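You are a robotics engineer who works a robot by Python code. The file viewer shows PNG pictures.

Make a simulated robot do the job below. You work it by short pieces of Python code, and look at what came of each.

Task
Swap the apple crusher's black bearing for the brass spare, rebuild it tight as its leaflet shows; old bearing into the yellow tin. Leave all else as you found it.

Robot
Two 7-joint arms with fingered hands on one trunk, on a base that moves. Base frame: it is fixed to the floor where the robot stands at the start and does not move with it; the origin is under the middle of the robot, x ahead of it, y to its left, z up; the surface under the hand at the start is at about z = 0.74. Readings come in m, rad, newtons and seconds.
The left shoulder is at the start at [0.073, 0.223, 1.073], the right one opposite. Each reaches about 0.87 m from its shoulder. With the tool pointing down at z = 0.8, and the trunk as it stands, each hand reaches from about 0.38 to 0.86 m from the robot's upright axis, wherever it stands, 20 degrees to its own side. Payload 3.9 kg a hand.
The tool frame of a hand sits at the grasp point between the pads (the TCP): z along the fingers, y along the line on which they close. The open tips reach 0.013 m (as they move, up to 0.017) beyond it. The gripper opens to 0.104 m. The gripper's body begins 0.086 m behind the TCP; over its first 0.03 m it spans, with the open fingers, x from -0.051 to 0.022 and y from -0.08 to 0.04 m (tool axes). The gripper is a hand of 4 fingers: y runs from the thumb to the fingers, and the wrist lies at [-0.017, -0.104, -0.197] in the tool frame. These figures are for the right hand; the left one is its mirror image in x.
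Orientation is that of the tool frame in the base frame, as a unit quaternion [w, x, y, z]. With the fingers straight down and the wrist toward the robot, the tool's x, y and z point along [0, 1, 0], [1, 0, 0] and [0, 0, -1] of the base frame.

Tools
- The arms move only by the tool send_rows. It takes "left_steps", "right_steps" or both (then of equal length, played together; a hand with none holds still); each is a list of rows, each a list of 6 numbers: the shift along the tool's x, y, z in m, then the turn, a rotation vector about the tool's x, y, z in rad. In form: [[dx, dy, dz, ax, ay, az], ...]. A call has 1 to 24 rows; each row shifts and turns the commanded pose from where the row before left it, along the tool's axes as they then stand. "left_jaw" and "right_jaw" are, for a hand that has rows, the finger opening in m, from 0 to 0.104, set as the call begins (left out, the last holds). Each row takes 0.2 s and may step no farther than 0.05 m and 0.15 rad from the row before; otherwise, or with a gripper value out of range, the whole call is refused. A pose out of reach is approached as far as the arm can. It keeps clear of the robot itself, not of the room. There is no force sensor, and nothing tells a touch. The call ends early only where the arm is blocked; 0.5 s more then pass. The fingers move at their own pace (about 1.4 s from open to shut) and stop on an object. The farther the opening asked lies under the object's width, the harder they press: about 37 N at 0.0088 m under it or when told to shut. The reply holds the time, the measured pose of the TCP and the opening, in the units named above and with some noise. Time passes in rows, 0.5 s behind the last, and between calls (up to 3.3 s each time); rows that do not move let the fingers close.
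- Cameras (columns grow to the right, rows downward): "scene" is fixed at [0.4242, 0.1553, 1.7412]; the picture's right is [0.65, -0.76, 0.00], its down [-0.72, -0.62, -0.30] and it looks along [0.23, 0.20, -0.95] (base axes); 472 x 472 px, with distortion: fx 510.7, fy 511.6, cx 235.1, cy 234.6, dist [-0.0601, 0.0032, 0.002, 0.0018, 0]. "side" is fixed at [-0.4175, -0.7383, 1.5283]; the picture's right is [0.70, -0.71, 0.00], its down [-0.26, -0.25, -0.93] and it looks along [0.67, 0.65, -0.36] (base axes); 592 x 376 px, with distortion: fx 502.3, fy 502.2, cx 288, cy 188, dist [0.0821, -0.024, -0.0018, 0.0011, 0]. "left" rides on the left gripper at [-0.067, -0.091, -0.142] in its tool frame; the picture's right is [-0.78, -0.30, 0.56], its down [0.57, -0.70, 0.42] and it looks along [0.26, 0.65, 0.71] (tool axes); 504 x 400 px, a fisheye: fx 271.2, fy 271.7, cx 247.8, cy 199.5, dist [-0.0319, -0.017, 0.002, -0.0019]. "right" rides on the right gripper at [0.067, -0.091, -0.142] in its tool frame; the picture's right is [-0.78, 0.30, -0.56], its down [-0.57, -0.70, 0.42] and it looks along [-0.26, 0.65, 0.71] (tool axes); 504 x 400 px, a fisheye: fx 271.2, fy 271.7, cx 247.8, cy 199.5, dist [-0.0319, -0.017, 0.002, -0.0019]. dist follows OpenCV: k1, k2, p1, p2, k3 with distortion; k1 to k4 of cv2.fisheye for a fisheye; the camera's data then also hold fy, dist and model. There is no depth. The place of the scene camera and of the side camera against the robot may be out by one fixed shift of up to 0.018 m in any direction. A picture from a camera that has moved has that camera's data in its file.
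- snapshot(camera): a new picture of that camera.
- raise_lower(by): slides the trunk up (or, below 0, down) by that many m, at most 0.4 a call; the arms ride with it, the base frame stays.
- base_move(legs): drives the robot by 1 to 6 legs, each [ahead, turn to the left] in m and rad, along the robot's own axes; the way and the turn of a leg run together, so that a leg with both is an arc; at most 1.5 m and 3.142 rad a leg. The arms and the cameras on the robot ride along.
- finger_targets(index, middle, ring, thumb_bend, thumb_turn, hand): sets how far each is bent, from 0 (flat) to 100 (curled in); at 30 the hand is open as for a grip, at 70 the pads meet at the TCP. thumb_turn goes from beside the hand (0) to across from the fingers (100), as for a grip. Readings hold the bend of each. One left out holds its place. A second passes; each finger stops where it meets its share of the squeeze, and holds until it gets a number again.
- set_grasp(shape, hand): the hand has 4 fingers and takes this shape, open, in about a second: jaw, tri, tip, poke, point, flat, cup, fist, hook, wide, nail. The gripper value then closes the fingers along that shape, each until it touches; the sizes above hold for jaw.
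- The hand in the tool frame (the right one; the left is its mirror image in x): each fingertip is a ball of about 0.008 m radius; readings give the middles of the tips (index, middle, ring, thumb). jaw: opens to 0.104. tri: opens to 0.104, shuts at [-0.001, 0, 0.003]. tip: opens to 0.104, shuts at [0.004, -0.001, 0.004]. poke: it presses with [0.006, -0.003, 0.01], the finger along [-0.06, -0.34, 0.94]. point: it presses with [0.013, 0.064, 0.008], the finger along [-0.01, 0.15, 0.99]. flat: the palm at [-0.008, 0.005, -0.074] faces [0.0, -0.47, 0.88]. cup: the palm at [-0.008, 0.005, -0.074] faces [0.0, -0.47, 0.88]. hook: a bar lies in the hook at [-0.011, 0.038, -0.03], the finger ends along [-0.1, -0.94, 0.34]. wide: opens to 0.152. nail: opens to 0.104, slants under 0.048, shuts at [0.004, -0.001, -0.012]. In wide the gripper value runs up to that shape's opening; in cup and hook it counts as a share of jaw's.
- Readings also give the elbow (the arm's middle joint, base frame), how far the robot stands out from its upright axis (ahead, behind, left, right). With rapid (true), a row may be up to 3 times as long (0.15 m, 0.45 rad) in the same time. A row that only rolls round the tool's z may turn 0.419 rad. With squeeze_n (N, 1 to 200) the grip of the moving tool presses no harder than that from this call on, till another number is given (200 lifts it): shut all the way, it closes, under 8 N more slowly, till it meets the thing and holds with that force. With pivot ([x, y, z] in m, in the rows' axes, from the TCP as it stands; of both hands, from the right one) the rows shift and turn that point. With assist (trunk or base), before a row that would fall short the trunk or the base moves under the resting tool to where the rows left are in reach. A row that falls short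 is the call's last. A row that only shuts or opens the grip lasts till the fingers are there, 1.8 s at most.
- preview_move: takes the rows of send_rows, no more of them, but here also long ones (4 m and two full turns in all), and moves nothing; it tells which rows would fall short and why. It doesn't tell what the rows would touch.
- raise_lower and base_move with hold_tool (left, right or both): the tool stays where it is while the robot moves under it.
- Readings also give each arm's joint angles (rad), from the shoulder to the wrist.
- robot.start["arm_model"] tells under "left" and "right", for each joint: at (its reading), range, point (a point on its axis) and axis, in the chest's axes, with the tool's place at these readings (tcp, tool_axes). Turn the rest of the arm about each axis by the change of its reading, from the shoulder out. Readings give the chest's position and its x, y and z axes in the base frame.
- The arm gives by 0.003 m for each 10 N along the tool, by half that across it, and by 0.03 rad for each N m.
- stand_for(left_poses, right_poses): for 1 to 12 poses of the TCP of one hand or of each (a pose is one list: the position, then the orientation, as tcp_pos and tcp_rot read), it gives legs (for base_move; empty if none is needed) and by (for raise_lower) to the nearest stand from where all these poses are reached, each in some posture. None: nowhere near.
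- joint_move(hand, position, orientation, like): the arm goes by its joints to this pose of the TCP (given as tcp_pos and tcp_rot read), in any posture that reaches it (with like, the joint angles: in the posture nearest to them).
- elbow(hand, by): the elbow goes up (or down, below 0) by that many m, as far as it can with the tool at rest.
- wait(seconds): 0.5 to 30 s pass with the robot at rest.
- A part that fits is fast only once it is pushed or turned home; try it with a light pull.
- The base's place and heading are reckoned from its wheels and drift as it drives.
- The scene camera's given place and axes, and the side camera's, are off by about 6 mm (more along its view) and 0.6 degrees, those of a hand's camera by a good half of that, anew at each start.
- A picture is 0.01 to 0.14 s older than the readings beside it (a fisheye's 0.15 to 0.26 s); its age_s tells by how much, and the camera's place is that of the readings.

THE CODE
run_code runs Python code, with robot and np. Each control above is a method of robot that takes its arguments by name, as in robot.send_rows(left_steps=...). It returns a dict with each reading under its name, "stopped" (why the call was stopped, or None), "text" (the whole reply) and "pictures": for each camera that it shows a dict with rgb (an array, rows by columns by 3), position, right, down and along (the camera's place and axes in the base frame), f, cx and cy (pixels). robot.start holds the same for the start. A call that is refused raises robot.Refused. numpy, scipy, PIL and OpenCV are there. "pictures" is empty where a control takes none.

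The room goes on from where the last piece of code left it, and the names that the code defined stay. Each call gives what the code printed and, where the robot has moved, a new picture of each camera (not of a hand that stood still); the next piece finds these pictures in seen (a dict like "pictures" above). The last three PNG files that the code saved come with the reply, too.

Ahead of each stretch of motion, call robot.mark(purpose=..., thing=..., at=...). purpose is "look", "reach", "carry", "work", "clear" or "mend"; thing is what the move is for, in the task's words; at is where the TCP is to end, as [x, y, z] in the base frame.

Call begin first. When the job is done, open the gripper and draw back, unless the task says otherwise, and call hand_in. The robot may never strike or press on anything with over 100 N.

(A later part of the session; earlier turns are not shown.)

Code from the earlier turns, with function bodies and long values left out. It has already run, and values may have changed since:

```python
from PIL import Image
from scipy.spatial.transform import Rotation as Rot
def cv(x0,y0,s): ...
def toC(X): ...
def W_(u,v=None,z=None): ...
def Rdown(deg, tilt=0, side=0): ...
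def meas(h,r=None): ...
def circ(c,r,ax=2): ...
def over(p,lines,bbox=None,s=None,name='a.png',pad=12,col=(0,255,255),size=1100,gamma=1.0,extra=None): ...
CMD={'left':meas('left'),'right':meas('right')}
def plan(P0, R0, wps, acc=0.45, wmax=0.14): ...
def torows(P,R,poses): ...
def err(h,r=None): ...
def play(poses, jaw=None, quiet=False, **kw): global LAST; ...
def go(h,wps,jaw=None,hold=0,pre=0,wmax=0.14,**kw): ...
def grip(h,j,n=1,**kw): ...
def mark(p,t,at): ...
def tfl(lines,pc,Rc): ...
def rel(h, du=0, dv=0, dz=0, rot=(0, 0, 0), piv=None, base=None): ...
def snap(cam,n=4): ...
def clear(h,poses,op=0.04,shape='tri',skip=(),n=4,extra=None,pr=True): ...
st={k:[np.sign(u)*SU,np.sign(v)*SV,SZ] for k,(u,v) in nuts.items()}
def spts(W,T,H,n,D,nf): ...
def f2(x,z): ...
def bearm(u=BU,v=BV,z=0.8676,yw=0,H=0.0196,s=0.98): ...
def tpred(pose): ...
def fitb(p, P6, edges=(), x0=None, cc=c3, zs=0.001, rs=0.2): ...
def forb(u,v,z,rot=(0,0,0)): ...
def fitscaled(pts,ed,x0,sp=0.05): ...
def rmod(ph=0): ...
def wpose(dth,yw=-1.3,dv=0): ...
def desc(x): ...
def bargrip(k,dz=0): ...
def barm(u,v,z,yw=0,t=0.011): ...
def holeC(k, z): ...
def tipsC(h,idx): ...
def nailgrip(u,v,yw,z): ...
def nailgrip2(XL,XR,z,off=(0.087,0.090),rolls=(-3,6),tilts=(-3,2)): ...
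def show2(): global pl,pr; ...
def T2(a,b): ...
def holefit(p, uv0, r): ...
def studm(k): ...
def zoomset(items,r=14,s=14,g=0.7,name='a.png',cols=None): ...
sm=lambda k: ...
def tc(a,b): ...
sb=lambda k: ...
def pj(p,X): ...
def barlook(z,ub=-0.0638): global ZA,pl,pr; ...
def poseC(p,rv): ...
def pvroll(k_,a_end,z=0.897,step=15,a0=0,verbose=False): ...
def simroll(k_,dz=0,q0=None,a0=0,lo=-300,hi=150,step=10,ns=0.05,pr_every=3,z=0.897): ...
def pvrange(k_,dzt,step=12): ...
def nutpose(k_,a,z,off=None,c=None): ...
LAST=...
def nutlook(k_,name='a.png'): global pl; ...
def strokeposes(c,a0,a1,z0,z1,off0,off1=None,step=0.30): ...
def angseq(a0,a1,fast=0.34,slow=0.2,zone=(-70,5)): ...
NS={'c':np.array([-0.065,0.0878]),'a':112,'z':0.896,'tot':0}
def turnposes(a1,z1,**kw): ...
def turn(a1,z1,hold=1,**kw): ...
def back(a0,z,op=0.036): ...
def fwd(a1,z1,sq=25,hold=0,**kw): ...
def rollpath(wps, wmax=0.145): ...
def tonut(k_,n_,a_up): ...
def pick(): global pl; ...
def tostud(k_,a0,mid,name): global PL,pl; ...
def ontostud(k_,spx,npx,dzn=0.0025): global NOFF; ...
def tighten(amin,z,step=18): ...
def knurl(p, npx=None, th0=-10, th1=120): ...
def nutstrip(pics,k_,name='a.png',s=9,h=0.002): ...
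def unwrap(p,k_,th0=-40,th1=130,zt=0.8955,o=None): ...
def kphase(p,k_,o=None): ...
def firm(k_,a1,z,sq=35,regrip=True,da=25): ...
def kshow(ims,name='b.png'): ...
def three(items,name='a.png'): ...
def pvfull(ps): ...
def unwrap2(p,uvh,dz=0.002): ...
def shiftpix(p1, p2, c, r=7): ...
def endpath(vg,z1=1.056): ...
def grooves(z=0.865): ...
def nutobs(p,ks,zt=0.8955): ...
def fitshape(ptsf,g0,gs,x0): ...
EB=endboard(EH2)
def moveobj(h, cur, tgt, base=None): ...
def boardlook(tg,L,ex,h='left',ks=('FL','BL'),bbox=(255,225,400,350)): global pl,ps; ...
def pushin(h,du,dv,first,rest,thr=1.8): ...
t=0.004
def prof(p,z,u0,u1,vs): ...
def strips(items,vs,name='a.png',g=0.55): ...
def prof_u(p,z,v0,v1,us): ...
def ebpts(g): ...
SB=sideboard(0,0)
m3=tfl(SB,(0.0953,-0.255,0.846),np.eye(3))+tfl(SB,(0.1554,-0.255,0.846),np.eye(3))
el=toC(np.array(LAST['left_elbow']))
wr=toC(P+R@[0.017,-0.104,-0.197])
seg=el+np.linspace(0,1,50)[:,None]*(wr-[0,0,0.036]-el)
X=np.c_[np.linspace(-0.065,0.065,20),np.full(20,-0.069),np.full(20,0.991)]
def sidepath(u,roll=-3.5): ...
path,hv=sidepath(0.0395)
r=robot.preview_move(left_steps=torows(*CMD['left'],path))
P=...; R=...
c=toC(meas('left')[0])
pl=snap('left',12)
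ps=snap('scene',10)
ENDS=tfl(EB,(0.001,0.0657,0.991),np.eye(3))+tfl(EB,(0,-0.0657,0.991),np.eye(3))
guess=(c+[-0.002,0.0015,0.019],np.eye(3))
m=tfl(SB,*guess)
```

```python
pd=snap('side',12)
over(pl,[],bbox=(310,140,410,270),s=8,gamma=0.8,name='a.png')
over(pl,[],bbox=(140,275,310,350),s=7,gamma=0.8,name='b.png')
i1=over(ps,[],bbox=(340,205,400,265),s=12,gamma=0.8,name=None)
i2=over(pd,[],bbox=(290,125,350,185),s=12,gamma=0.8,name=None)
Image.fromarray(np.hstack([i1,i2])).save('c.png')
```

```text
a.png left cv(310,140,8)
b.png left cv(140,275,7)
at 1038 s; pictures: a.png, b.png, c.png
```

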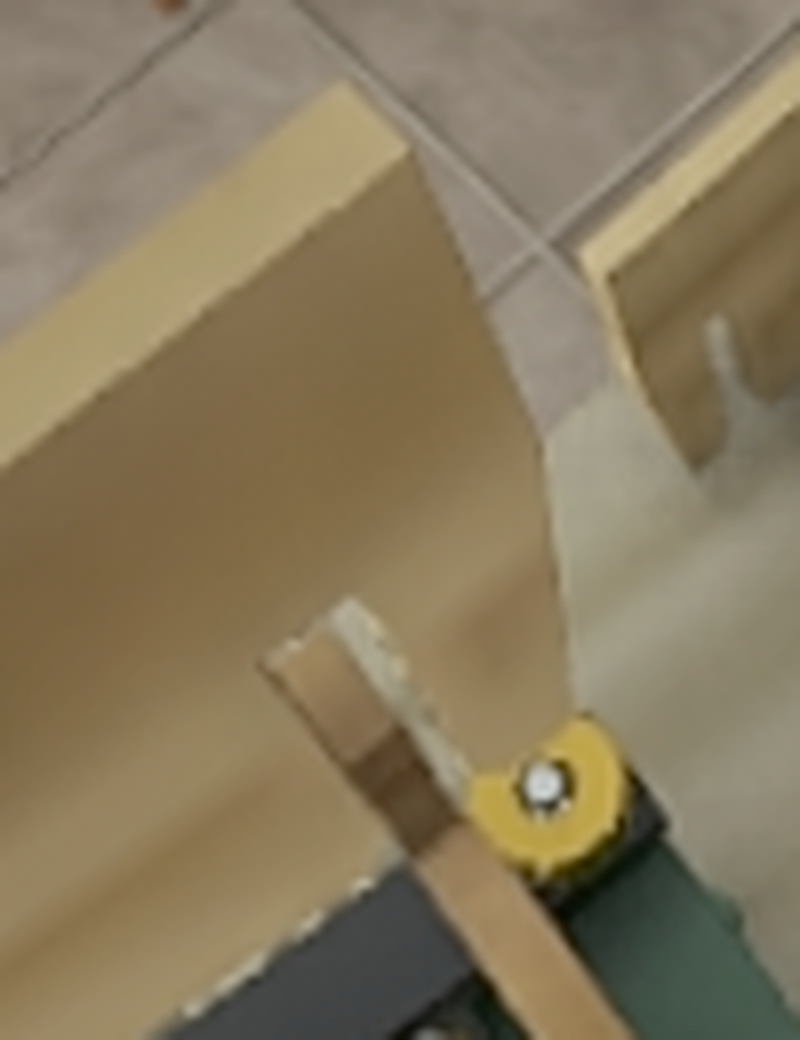

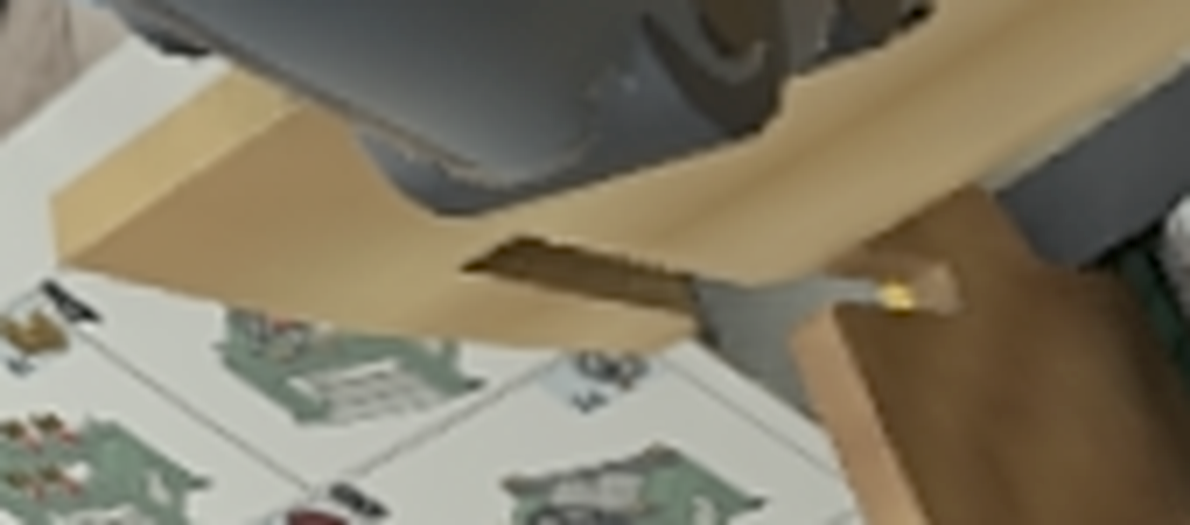

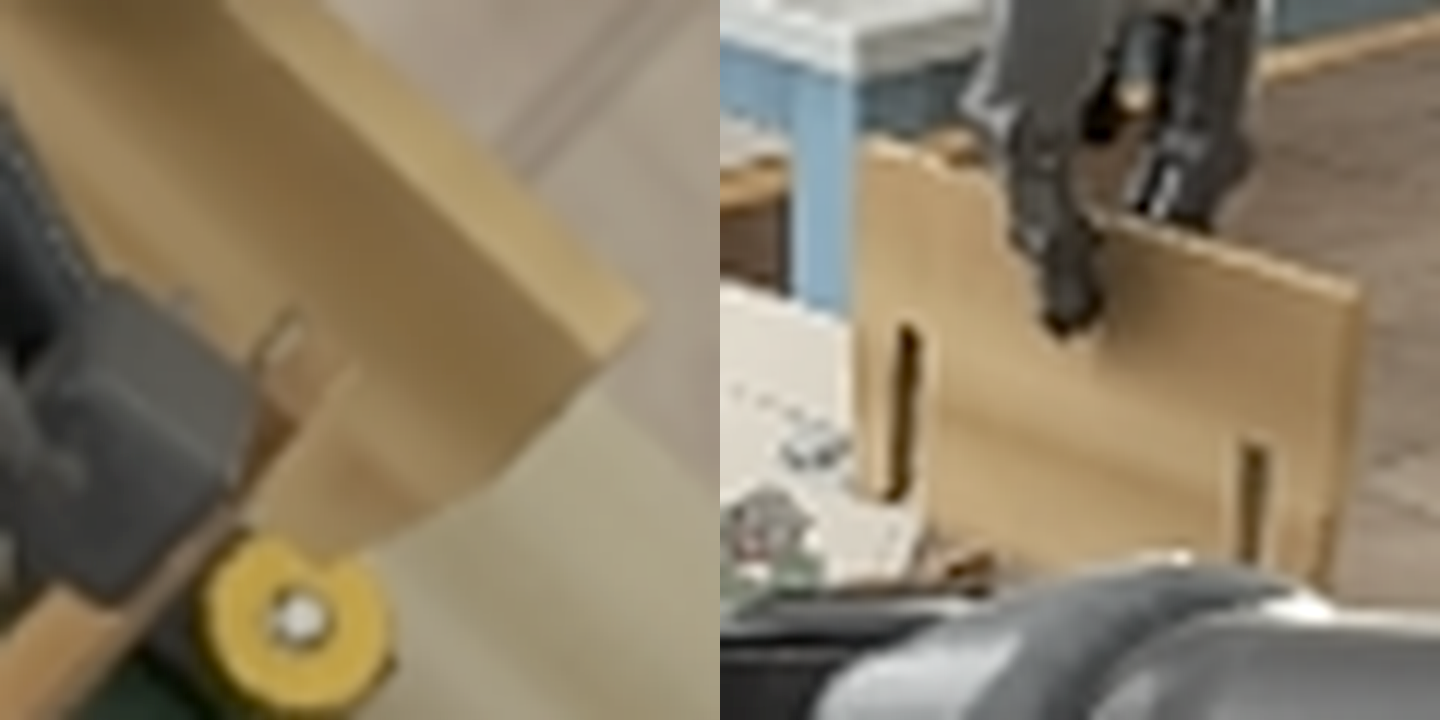

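```python
A=cv(310,140,8);B=cv(140,275,7);Cs=cv(340,205,12);Ds=cv(290,125,12)
def sbpts(g):
    L_,Lb,zk,H_,vi,vo,zs=g
    return [(pl,A(345,80),(t,-L_,0)),(pl,A(412,146),(-t,-L_,0)),(pl,A(542,445),(-t,-L_,-zk)),(pl,A(580,712),(-t,-Lb,-H_)),(pl,A(255,662),(-t,-vi,-zs)),(pl,A(355,595),(-t,-vo,-zs)),
            (pl,B(50,200),(t,L_,0)),(pl,B(58,262),(-t,L_,0)),(pl,B(640,360),(-t,Lb,-H_)),(pl,B(460,268),(-t,vo,-zs)),(pl,B(520,235),(-t,vi,-zs)),
            (ps,Cs(650,312),(t,-L_,0)),(ps,Cs(600,362),(-t,-L_,0)),(ps,Cs(490,480),(-t,-L_,-zk)),(ps,Cs(325,570),(-t,-Lb,-H_)),(ps,Cs(297,308),(-t,-vi,-zs)),(ps,Cs(360,365),(-t,-vo,-zs))]
o=nutobs(pl,('FR',))
sg0=np.array([.091,.082,.05,.0965,.0605,.0710,.05])
pc,Rc,sg=fitshape(sbpts,sg0,np.array([.002,.002,.005,.002,.002,.002,.005]),np.r_[guess[0],0,0,0])
def sidemodel(g,t=0.004):
    L_,Lb,zk,H_,vi,vo,zs=g
    h=[(L_,0),(L_,-zk),(Lb,-H_),(vo,-H_),(vo,-zs),(vi,-zs),(vi,-H_)]; prof_=h+[(-a,b) for a,b in h[::-1]]+[h[0]]
    return [np.linspace([du,*prof_[i]],[du,*prof_[i+1]],8) for du in(-t,t) for i in range(len(prof_)-1)]
SB2=sidemodel(sg); print('bottom',pc+Rc@[0,0,-sg[3]])
m=tfl(SB2,pc,Rc)
over(pl,m,extra=ENDS+circ(np.array([*st['FR'][:2],0.8955]),0.013)+circ(np.array([*st['BR'][:2],0.8955]),0.013),bbox=(140,140,450,400),s=4,gamma=0.8,name='a.png')
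over(pd,m,extra=ENDS,bbox=(290,125,350,185),s=14,gamma=0.8,name='b.png')
```

```text
left FR [ 1.7 -0.4] 0.57
pos [  40.9    0.  1105.6] rot [-0.3  3.  -1.9] shape [91.2 84.3 44.2 94.9 60.2 70.4 44.3] 
sd [0.8 0.7 1.1] [0.3 0.3 0.2] 
res [ 0.3  0.2 -0.2 -0.1 -0.   0.  -0.   0.   0.7  0.3 -0.  -0.3 -0.1  0.1 -0.1  0.2  0.1  0.1 -0.  -0.1  0.  -0.4  0.  -0.3  0.2 -0.5 -0.2 -0.1  0.1 -0.1 -0.3
 -0.7 -0.2 -0.5]
bottom [ 0.036  -0.0005  1.0108]
a.png left cv(140,140,4)
b.png side cv(290,125,14)
at 1038 s; pictures: a.png, b.png
```

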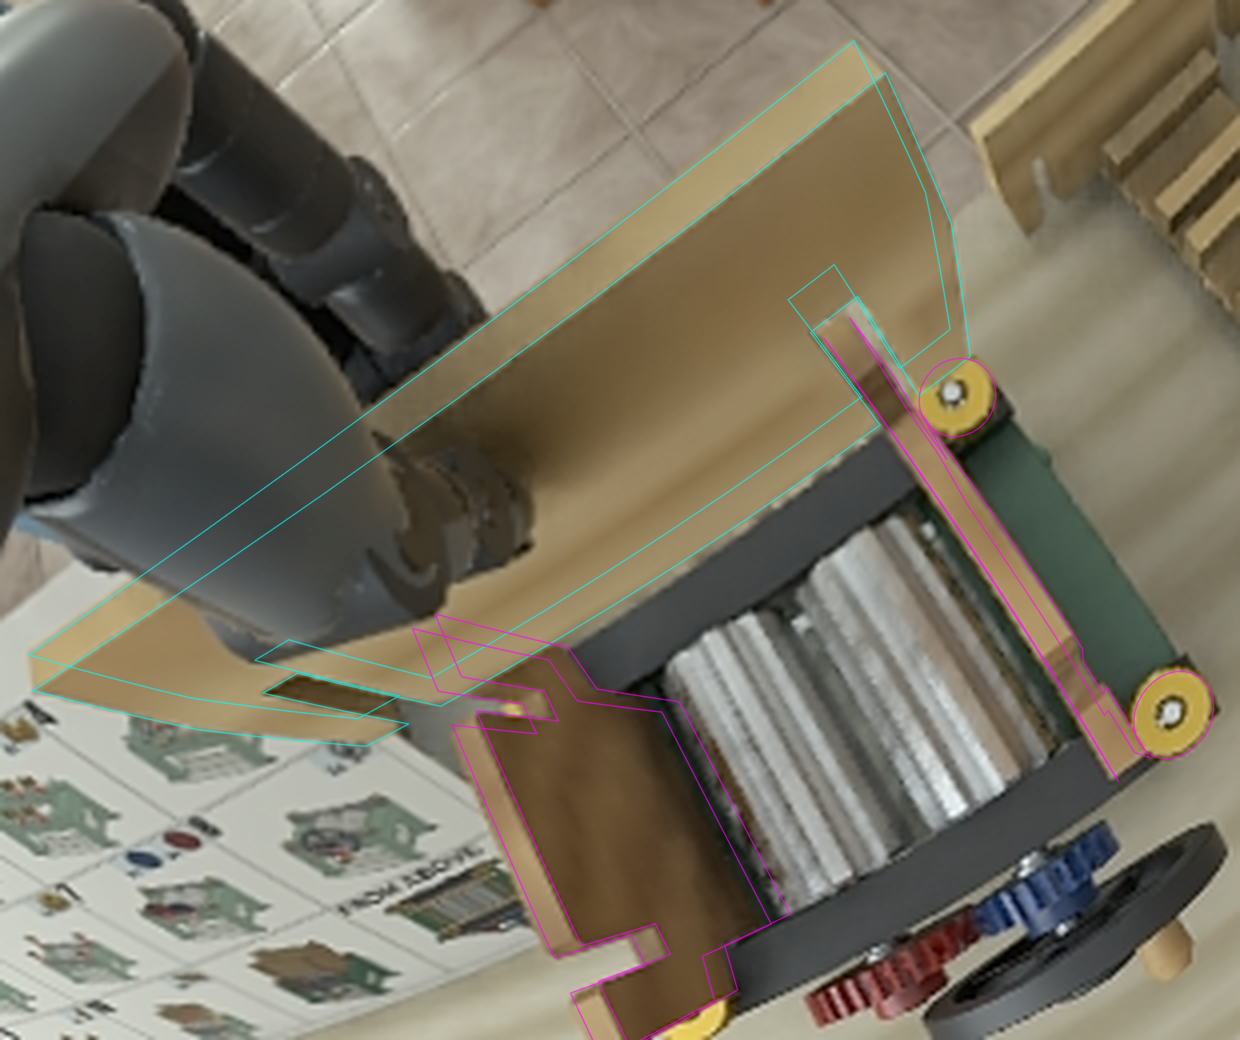

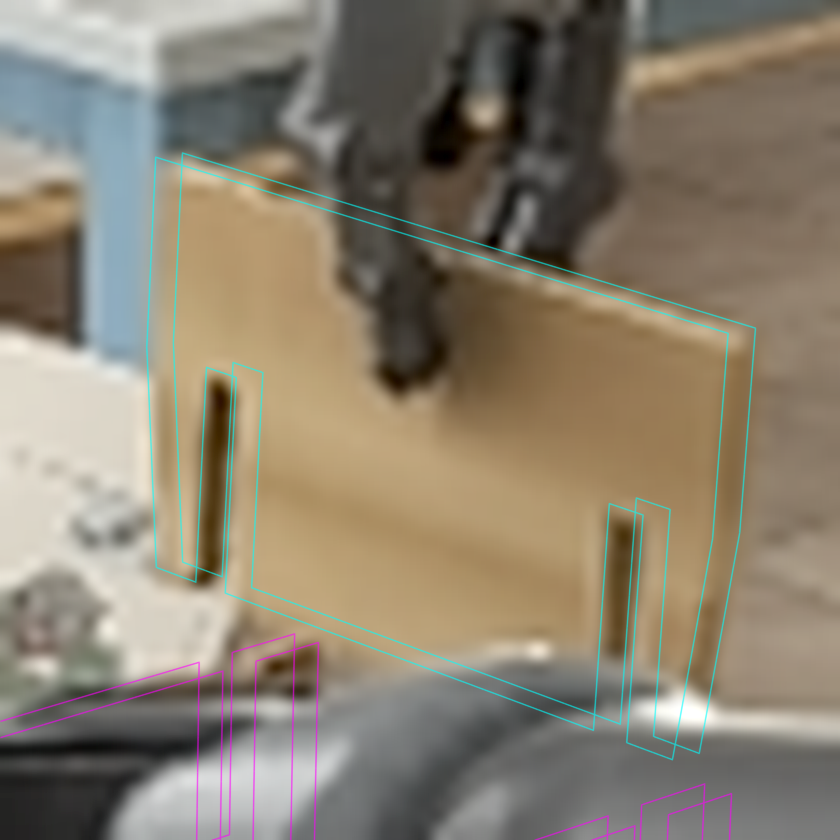

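```python
HS=sg[3]
tg=(np.array([0.0402,0.0,0.9955+HS]),np.eye(3))
P2,R2=moveobj('left',(pc,Rc),tg)
mark('carry','back side board of the hopper',P2)
go('left',[(P2,R2,0.035,0)],hold=2)
def sidelook(tg):
    global pl,ps
    pl=snap('left',12); ps=snap('scene',10); m=tfl(SB2,*tg)
    over(pl,m,extra=ENDS,bbox=(320,195,400,285),s=10,gamma=0.8,name='a.png')
    over(pl,m,extra=ENDS,bbox=(190,290,310,360),s=9,gamma=0.7,name='b.png')
    over(ps,m,extra=ENDS,s=5,pad=35,gamma=0.7,name='c.png')
sidelook(tg)
```

```text
left t=1039.5 C=[  41.1   -1.6 1068.9] roll=-1.9 err mm=[ 2.2  2.3 -1.8] deg=[ 0.1  0.5 -0.2] open=0.0009 q=[ 2.14  1.26 -1.92  2.15  1.34 -0.9   1.25] 
a.png left cv(320,195,10)
b.png left cv(190,290,9)
c.png scene cv(251,110,5)
at 1040 s; pictures: scene, left, side, a.png, b.png, c.png
```

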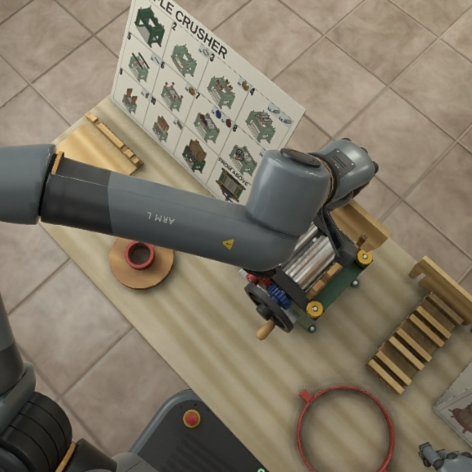

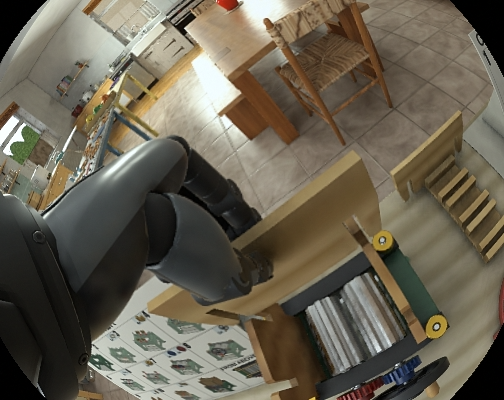

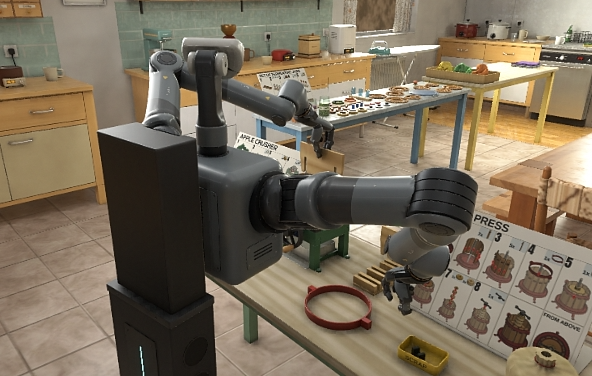

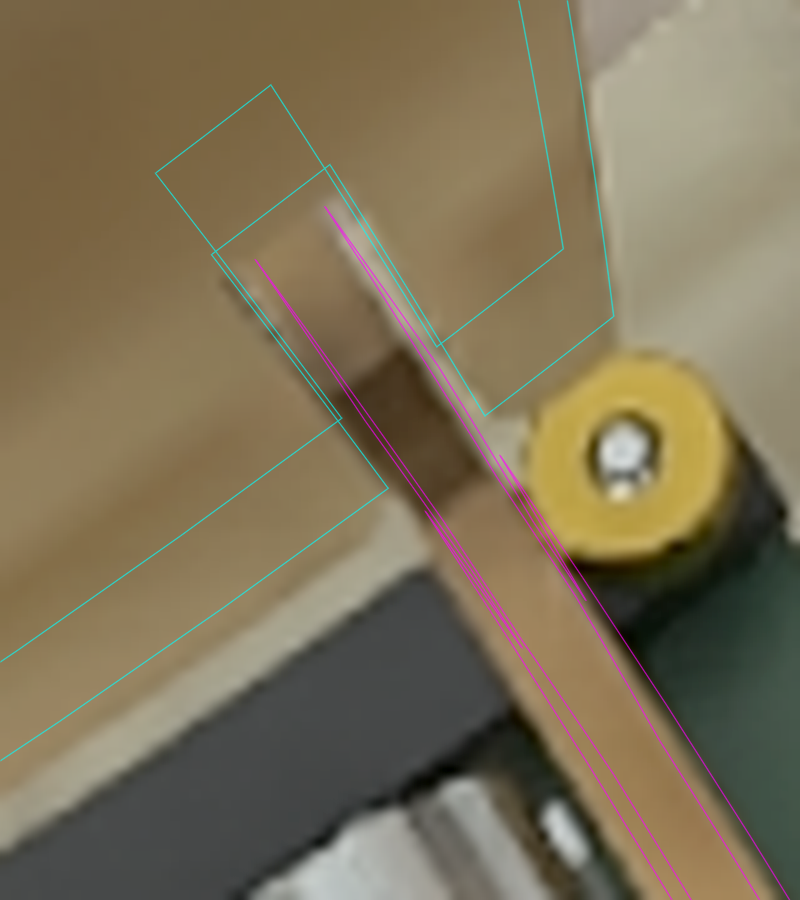

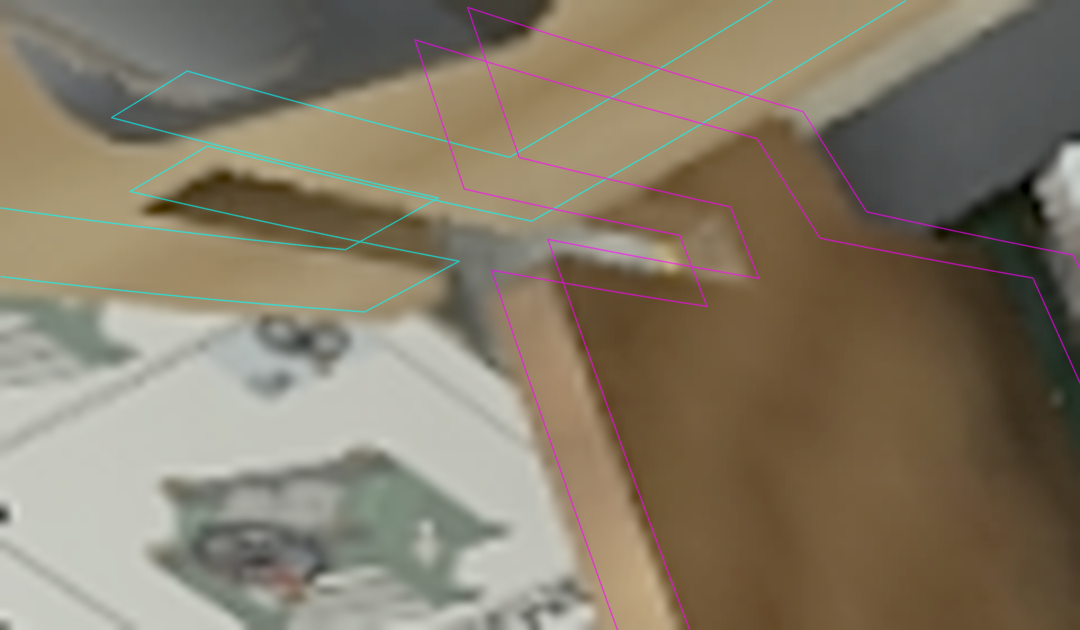

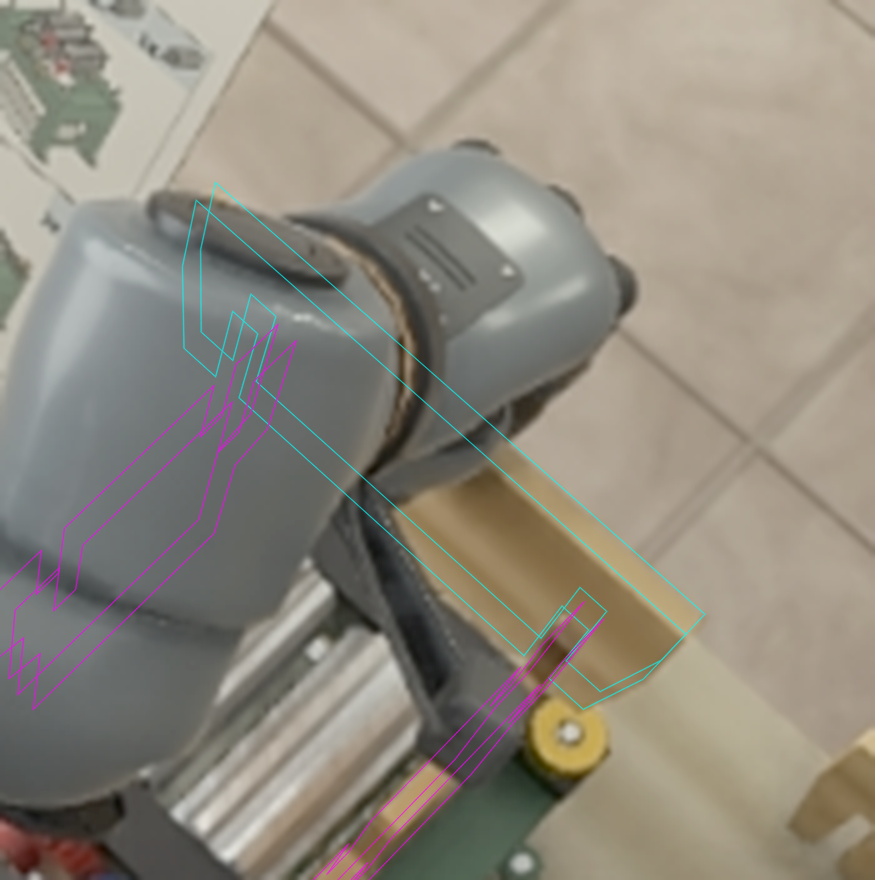

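```python
mark('carry','back side board of the hopper',rel('left',1.8,0.6,-99)[0])
z0=err('left')[0][2]
go('left',[(*rel('left',1.8,0.6,-1.5),0.015,0.0005),(*rel('left',1.8,0.6,-15),0.02,0)])
dz=err('left')[0][2]-z0; print(dz)
if dz<2.5:
    go('left',[(*rel('left',0,0,-40),0.05,0)])
    dz=err('left')[0][2]-z0; print(dz)
c=toC(meas('left')[0])
sidelook((np.array([0.0402,0,c[2]+0.0202]),np.eye(3)))
```

```text
left t=1040.9 C=[  43.7   -1.1 1053.6] roll=-1.9 err mm=[ 2.9  2.2 -2.1] deg=[ 0.3  0.5 -0.2] open=0.0010 q=[ 2.13  1.25 -1.96  2.16  1.29 -0.87  1.29] 
-0.29999999999996696
left t=1042.4 C=[  44.3   -1.  1014.7] roll=-1.9 err mm=[ 3.5  2.4 -1. ] deg=[ 0.1  0.5 -0.2] open=0.0010 q=[ 2.04  1.23 -1.98  2.17  1.15 -0.84  1.38] 
0.7999999999999119
a.png left cv(320,195,10)
b.png left cv(190,290,9)
c.png scene cv(248,127,5)
at 1042 s; pictures: scene, left, side, a.png, b.png, c.png
```

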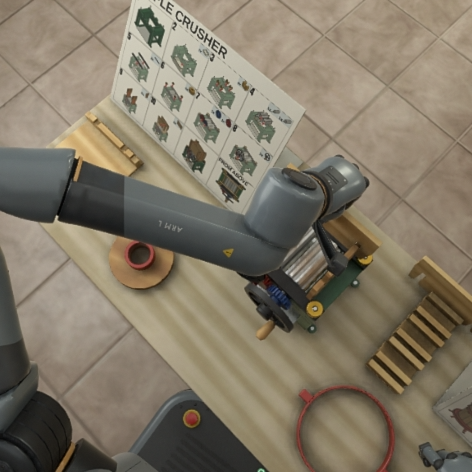

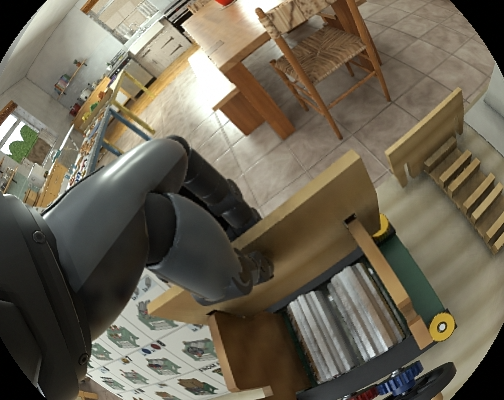

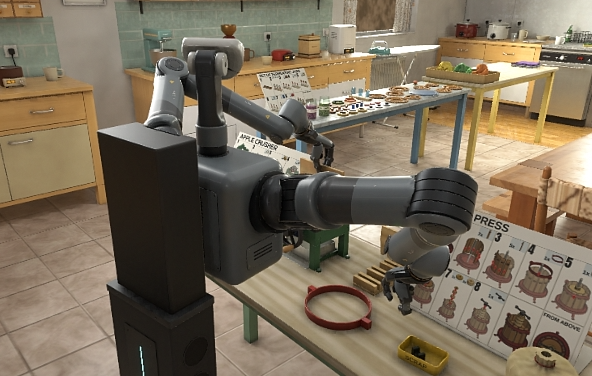

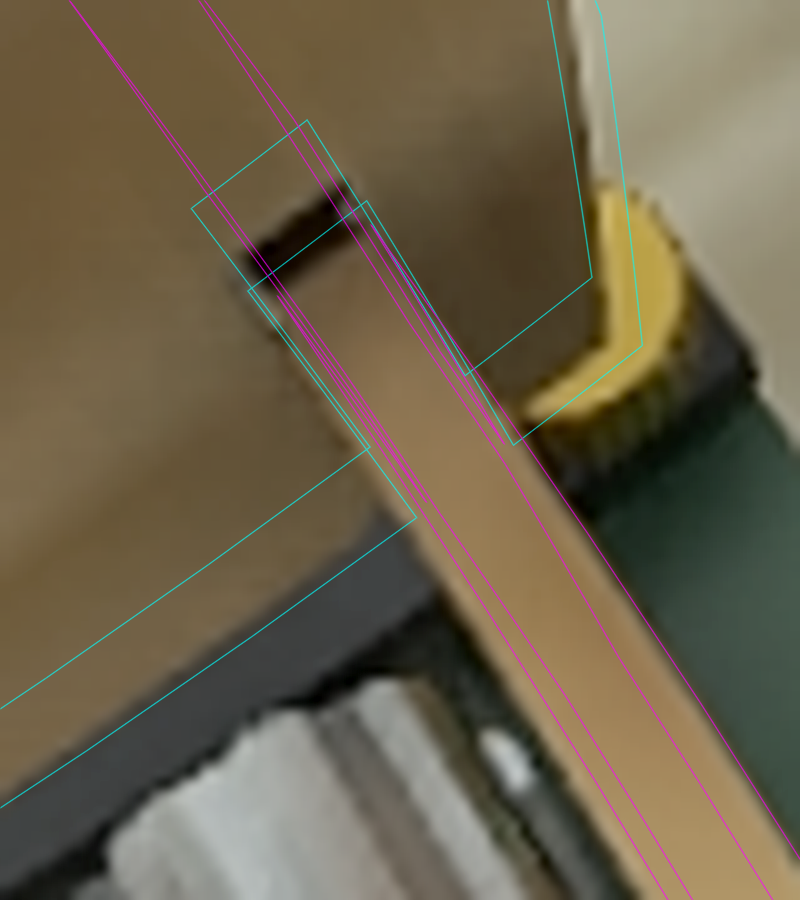

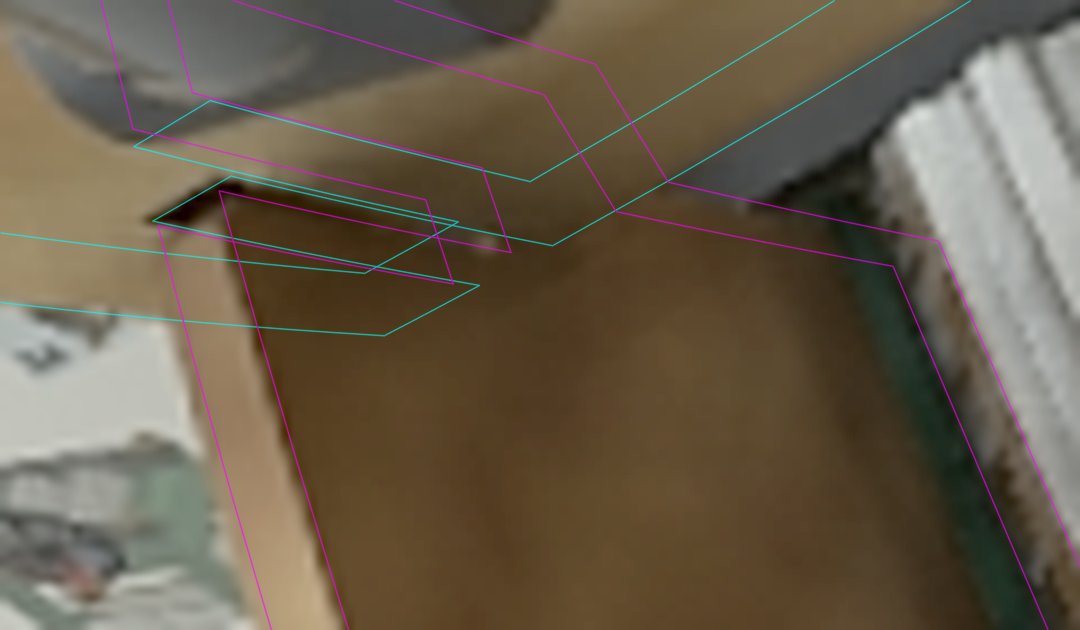

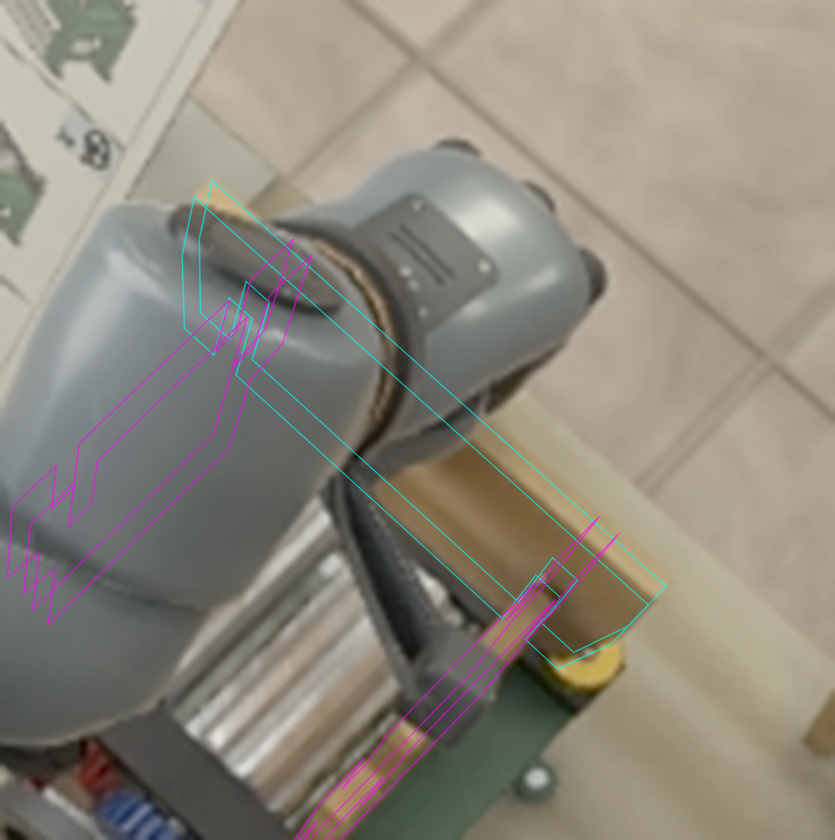

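```python
mark('carry','back side board of the hopper',rel('left',-1,0,-47)[0])
go('left',[(*rel('left',-1,0,-38),0.06,0.002),(*rel('left',-1,0,-48),0.025,0)],hold=1)
print(err('left')[0][2]-z0)
pl=snap('left',12); ps=snap('scene',10); m=tfl(SB2,(0.0402,0,0.991),np.eye(3))
over(pl,m,extra=ENDS,s=4,pad=25,gamma=0.8,name='a.png')
over(pl,[],bbox=(300,140,400,240),s=9,gamma=0.8,name='b.png')
```

```text
left t=1044.1 C=[ 42.6  -1.4 970.9] roll=-2.0 err mm=[2.9 2.  3.2] deg=[ 0.  -0.1 -0.4] open=0.0009 q=[ 1.94  1.2  -2.02  2.17  0.96 -0.8   1.49] 
5.000000000000004
a.png left cv(121,125,4)
b.png left cv(300,140,9)
at 1044 s; pictures: scene, left, side, a.png, b.png
```

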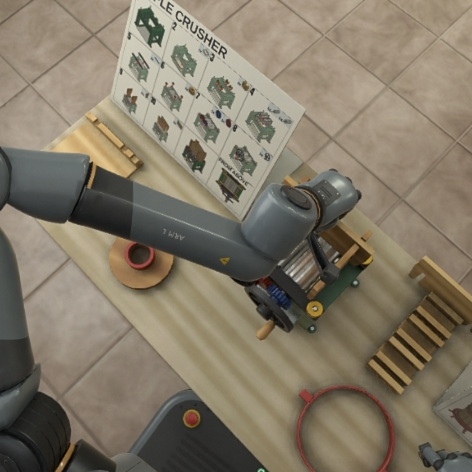

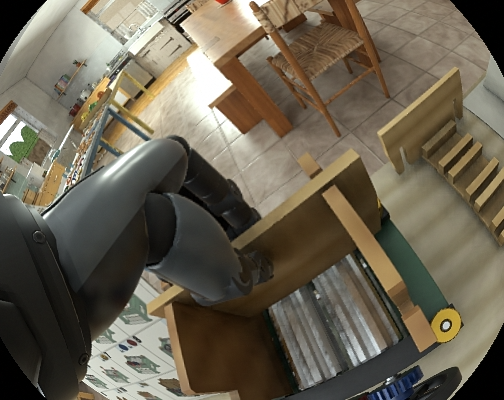

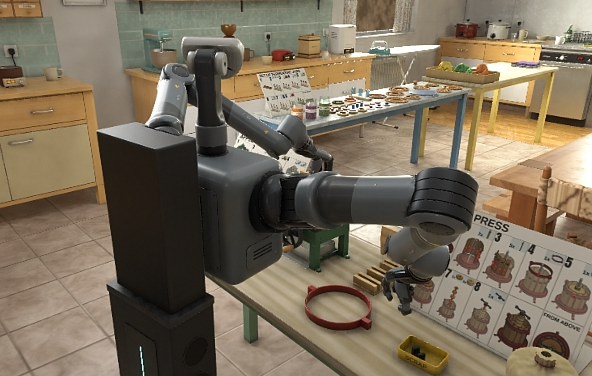

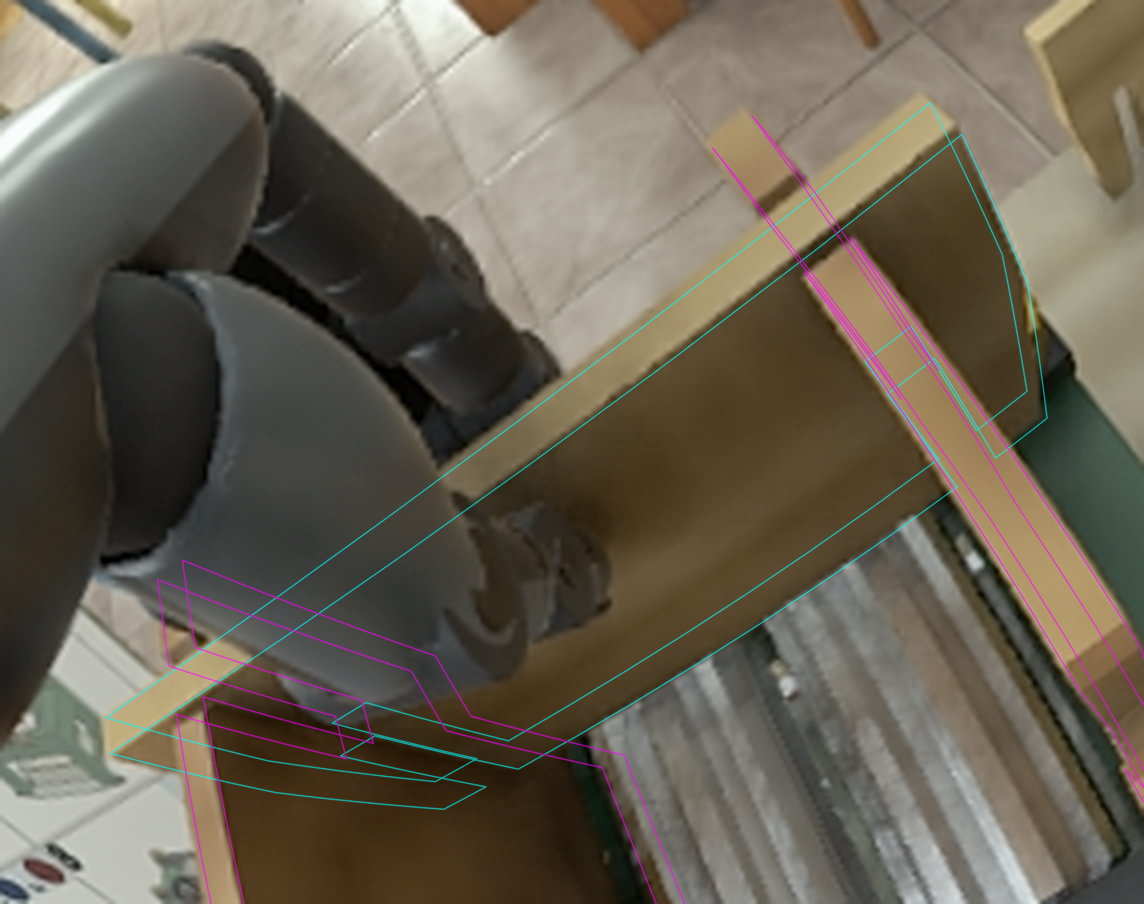

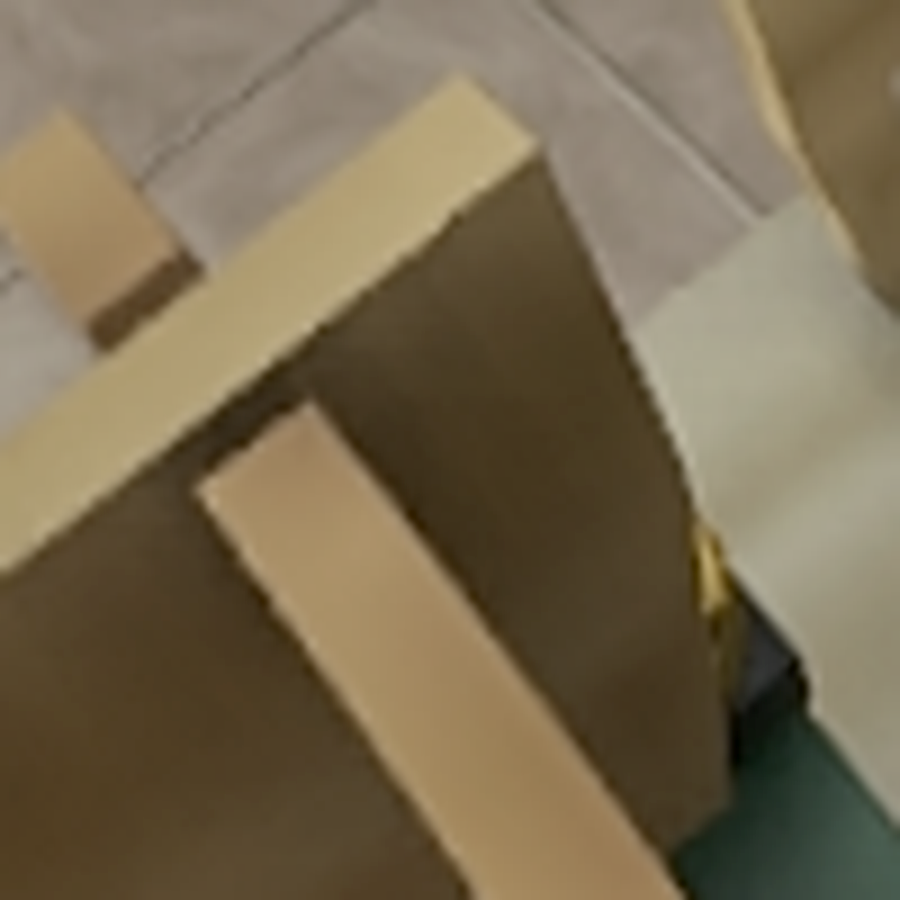

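```python
p=toC(CMD['left'][0]); NS['a']=-1.7
tgt=np.array([0.156,-0.2605,0.872])
mark('clear','back side board of the hopper',W_(p+[0,0,0.06]))
R0=CMD['left'][1]
path=plan(*CMD['left'],[(W_(p+[0,0,0.062]),R0,0.10,0.015),(W_(0.10,-0.15,1.025),Rdown(0),0.2,0.04),(W_(tgt[0],tgt[1]+0.005,0.94),Rdown(0),0.22,0.03),(W_(tgt),Rdown(0),0.1,0)])
print(pvfull(path)); clear('left',path+[(W_(tgt-[0,0,0.043]),Rdown(0))],0.032,'tri',skip=('racksides',))
grip('left',0.032,n=2)
mark('reach','front side board of the hopper',W_(tgt))
play({'left':path+path[-1:]}); NS['a']=0
pl=snap('left',8); ps=snap('scene',8)
m4=tfl(SB2,(0.159,-0.257,0.846),np.eye(3))
over(pl,m4,s=4,pad=25,gamma=0.7,name='a.png')
over(ps,ENDS+tfl(SB2,(0.0402,0,0.991),np.eye(3)),s=6,pad=15,gamma=0.7,name='b.png')
```

```text
every row is in reach

clear: pleaf 41mm(row 14, z-150) | table 71mm(row 14, z4) | rollR 81mm(row 0, z3) | rollL 82mm(row 0, z3)
left t=1045.7 C=[ 42.8  -0.6 964.6] roll=-1.9 err mm=[ 3.   2.8 -3.1] deg=[ 0.2  0.2 -0.2] open=0.0327 q=[ 1.94  1.19 -2.02  2.17  0.96 -0.8   1.5 ] 
left t=1049.0 C=[ 157.5 -258.1  868.3] roll=-0.5 err mm=[ 1.5  2.4 -3.7] deg=[ 0.3  0.5 -0.5] open=0.0325 q=[ 1.79  0.12 -1.92  1.13  1.3  -0.83  1.47] 
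a.png left cv(158,157,4)
b.png scene cv(233,159,6)
at 1049 s; pictures: scene, left, side, a.png, b.png
```

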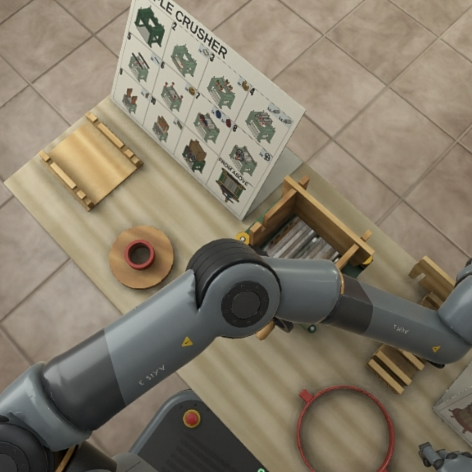

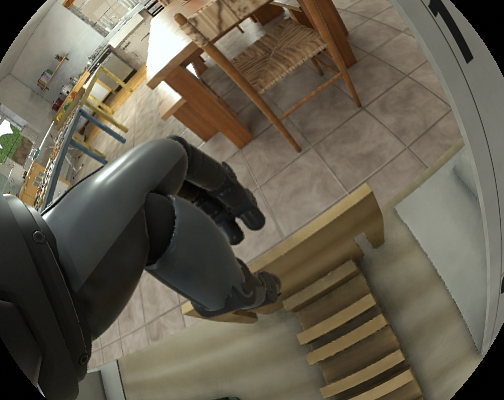

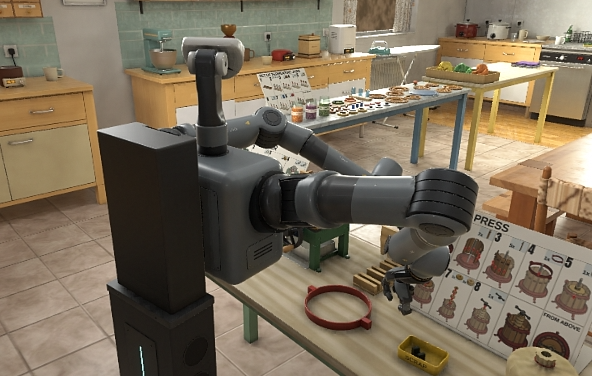

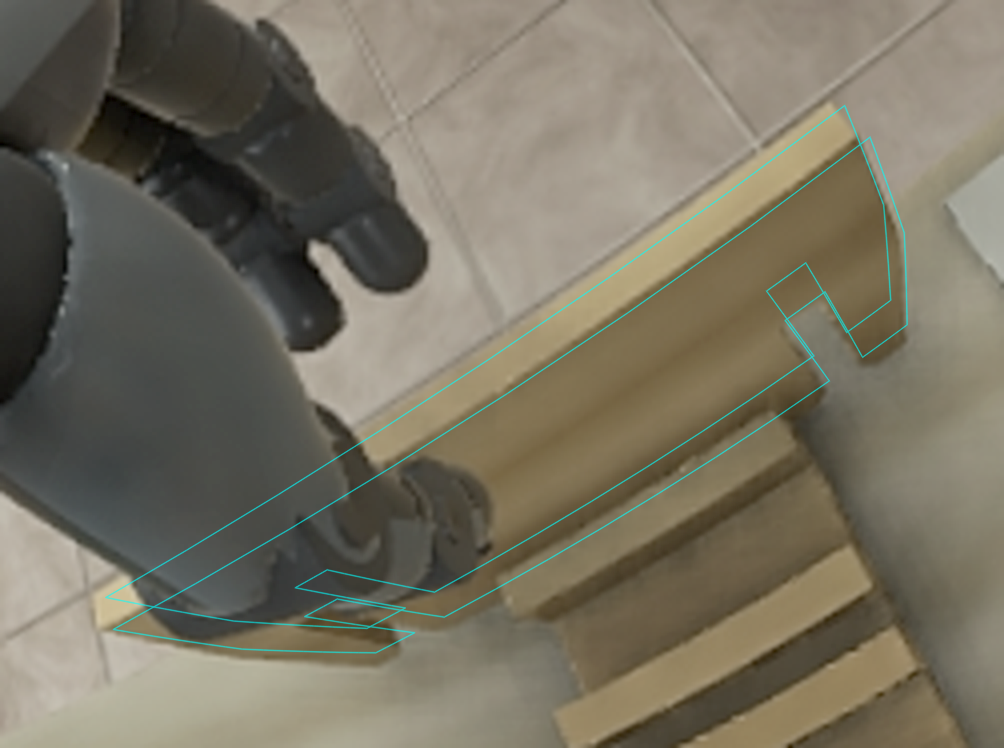

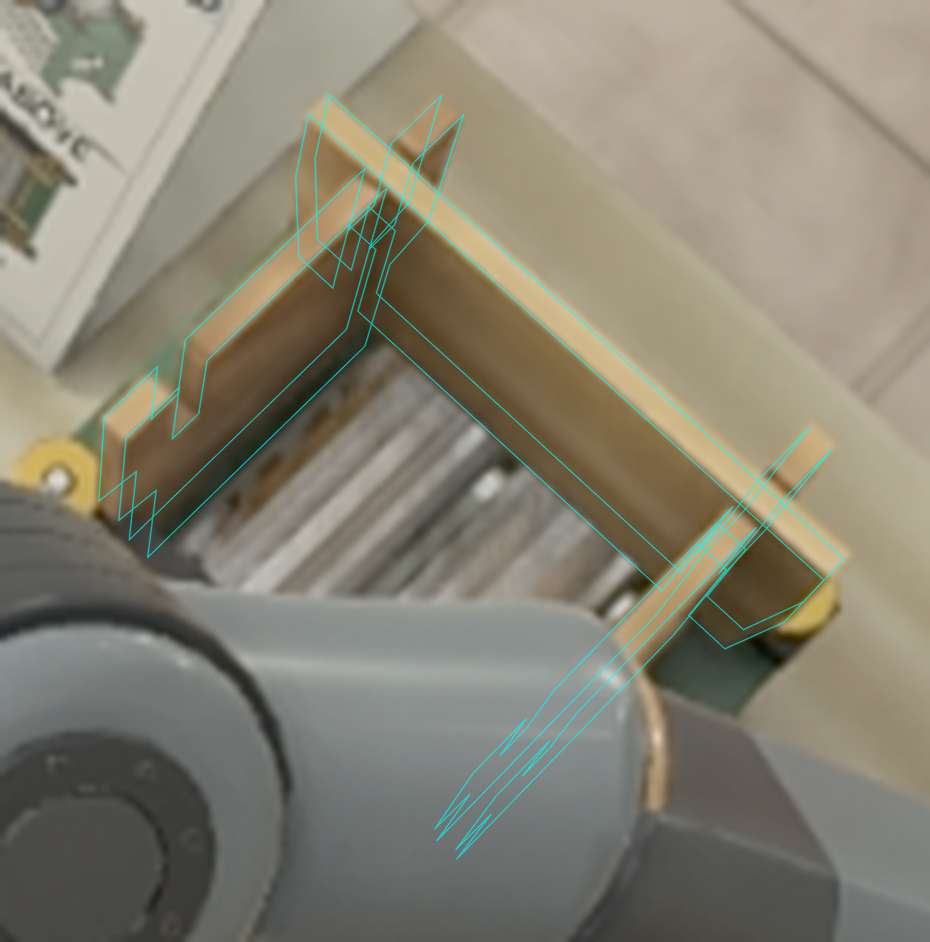

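```python
el=toC(np.array(LAST['left_elbow'])); P,R=meas('left'); wr=toC(P+R@[0.017,-0.104,-0.197]); print(el,wr)
seg=el-[0,0,0.03]+np.linspace(0,1,50)[:,None]*(wr-[0,0,0.012]-el)
X=np.r_[np.c_[np.linspace(-0.065,0.065,20),np.full(20,-0.069),np.full(20,0.991)],[[0.04,-0.091,0.991]]]
dmin=np.linalg.norm(seg[:,None]-X[None],axis=2).min(); print('forearm axis to hopper',dmin)
if dmin>0.085:
    g=np.array([0.1565,-0.2595,0.8305]); mark('reach','front side board of the hopper',W_(g))
    go('left',[(W_(g),Rdown(0),0.08,0)])
    grip('left',0.0,n=1,squeeze_n=25)
    pl=snap('left',6); over(pl,m4,s=4,pad=25,gamma=0.7,name='a.png')
    print(LAST['left_fingertips'])
    p=toC(CMD['left'][0]); hv=np.array([-0.0405,-0.0035,1.084]); Rh=Rdown(-1.8)@Rot.from_rotvec([0,0,0]).as_matrix()
    Rh=R0
    path=plan(*CMD['left'],[(W_(p+[0,0,0.035]),Rdown(0),0.06,0.01),(W_(p[0]-0.02,p[1]+0.01,1.10),Rdown(-1),0.2,0.04),(W_(hv[0]+0.005,hv[1]-0.008,1.097),Rh,0.2,0.008),(W_(hv),Rh,0.06,0)])
    print(len(path),pvfull(path))
    for P,R in path: print(toC(P).round(3),end=' ')
```

```text
[-0.1768 -0.0037  1.1909] [ 0.0553 -0.2413  1.0663]
forearm axis to hopper 0.11475769696032241
left t=1050.3 C=[ 157.4 -256.9  825.8] roll=-0.5 err mm=[ 0.9  2.6 -4.7] deg=[ 0.3  0.5 -0.5] open=0.0325 q=[ 1.72  0.07 -1.98  1.06  1.26 -0.78  1.51] 
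left t=1052.6 C=[ 157.8 -257.1  826.3] roll=-0.6 err mm=[ 1.3  2.4 -4.2] deg=[ 0.3  0.3 -0.6] open=0.0049 q=[ 1.72  0.07 -1.98  1.06  1.26 -0.78  1.51] 
a.png left cv(122,123,4)
[[-0.0084, 0.009, 0.0041], [0.0112, 0.0095, 0.0031], [0.0299, -0.0066, -0.0601], [-0.0001, -0.0104, 0.0022]]
18 every row is in reach

[ 0.156 -0.259  0.84 ] [ 0.156 -0.259  0.852] [ 0.156 -0.259  0.868] [ 0.154 -0.258  0.9  ] [ 0.15  -0.256  0.938] [ 0.147 -0.255  0.977] [ 0.144 -0.253  1.016] [ 0.14  -0.251  1.055] [ 0.131 -0.242  1.09 ] [ 0.11  -0.212  1.1  ] [ 0.087 -0.181  1.099] [ 0.064 -0.149  1.099] [ 0.041 -0.118  1.098] [ 0.019 -0.086  1.098] [-0.004 -0.055  1.098] [-0.026 -0.025  1.097] [-0.037 -0.009  1.092] [-0.041 -0.004  1.084]
at 1053 s; pictures: scene, left, side, a.png
```

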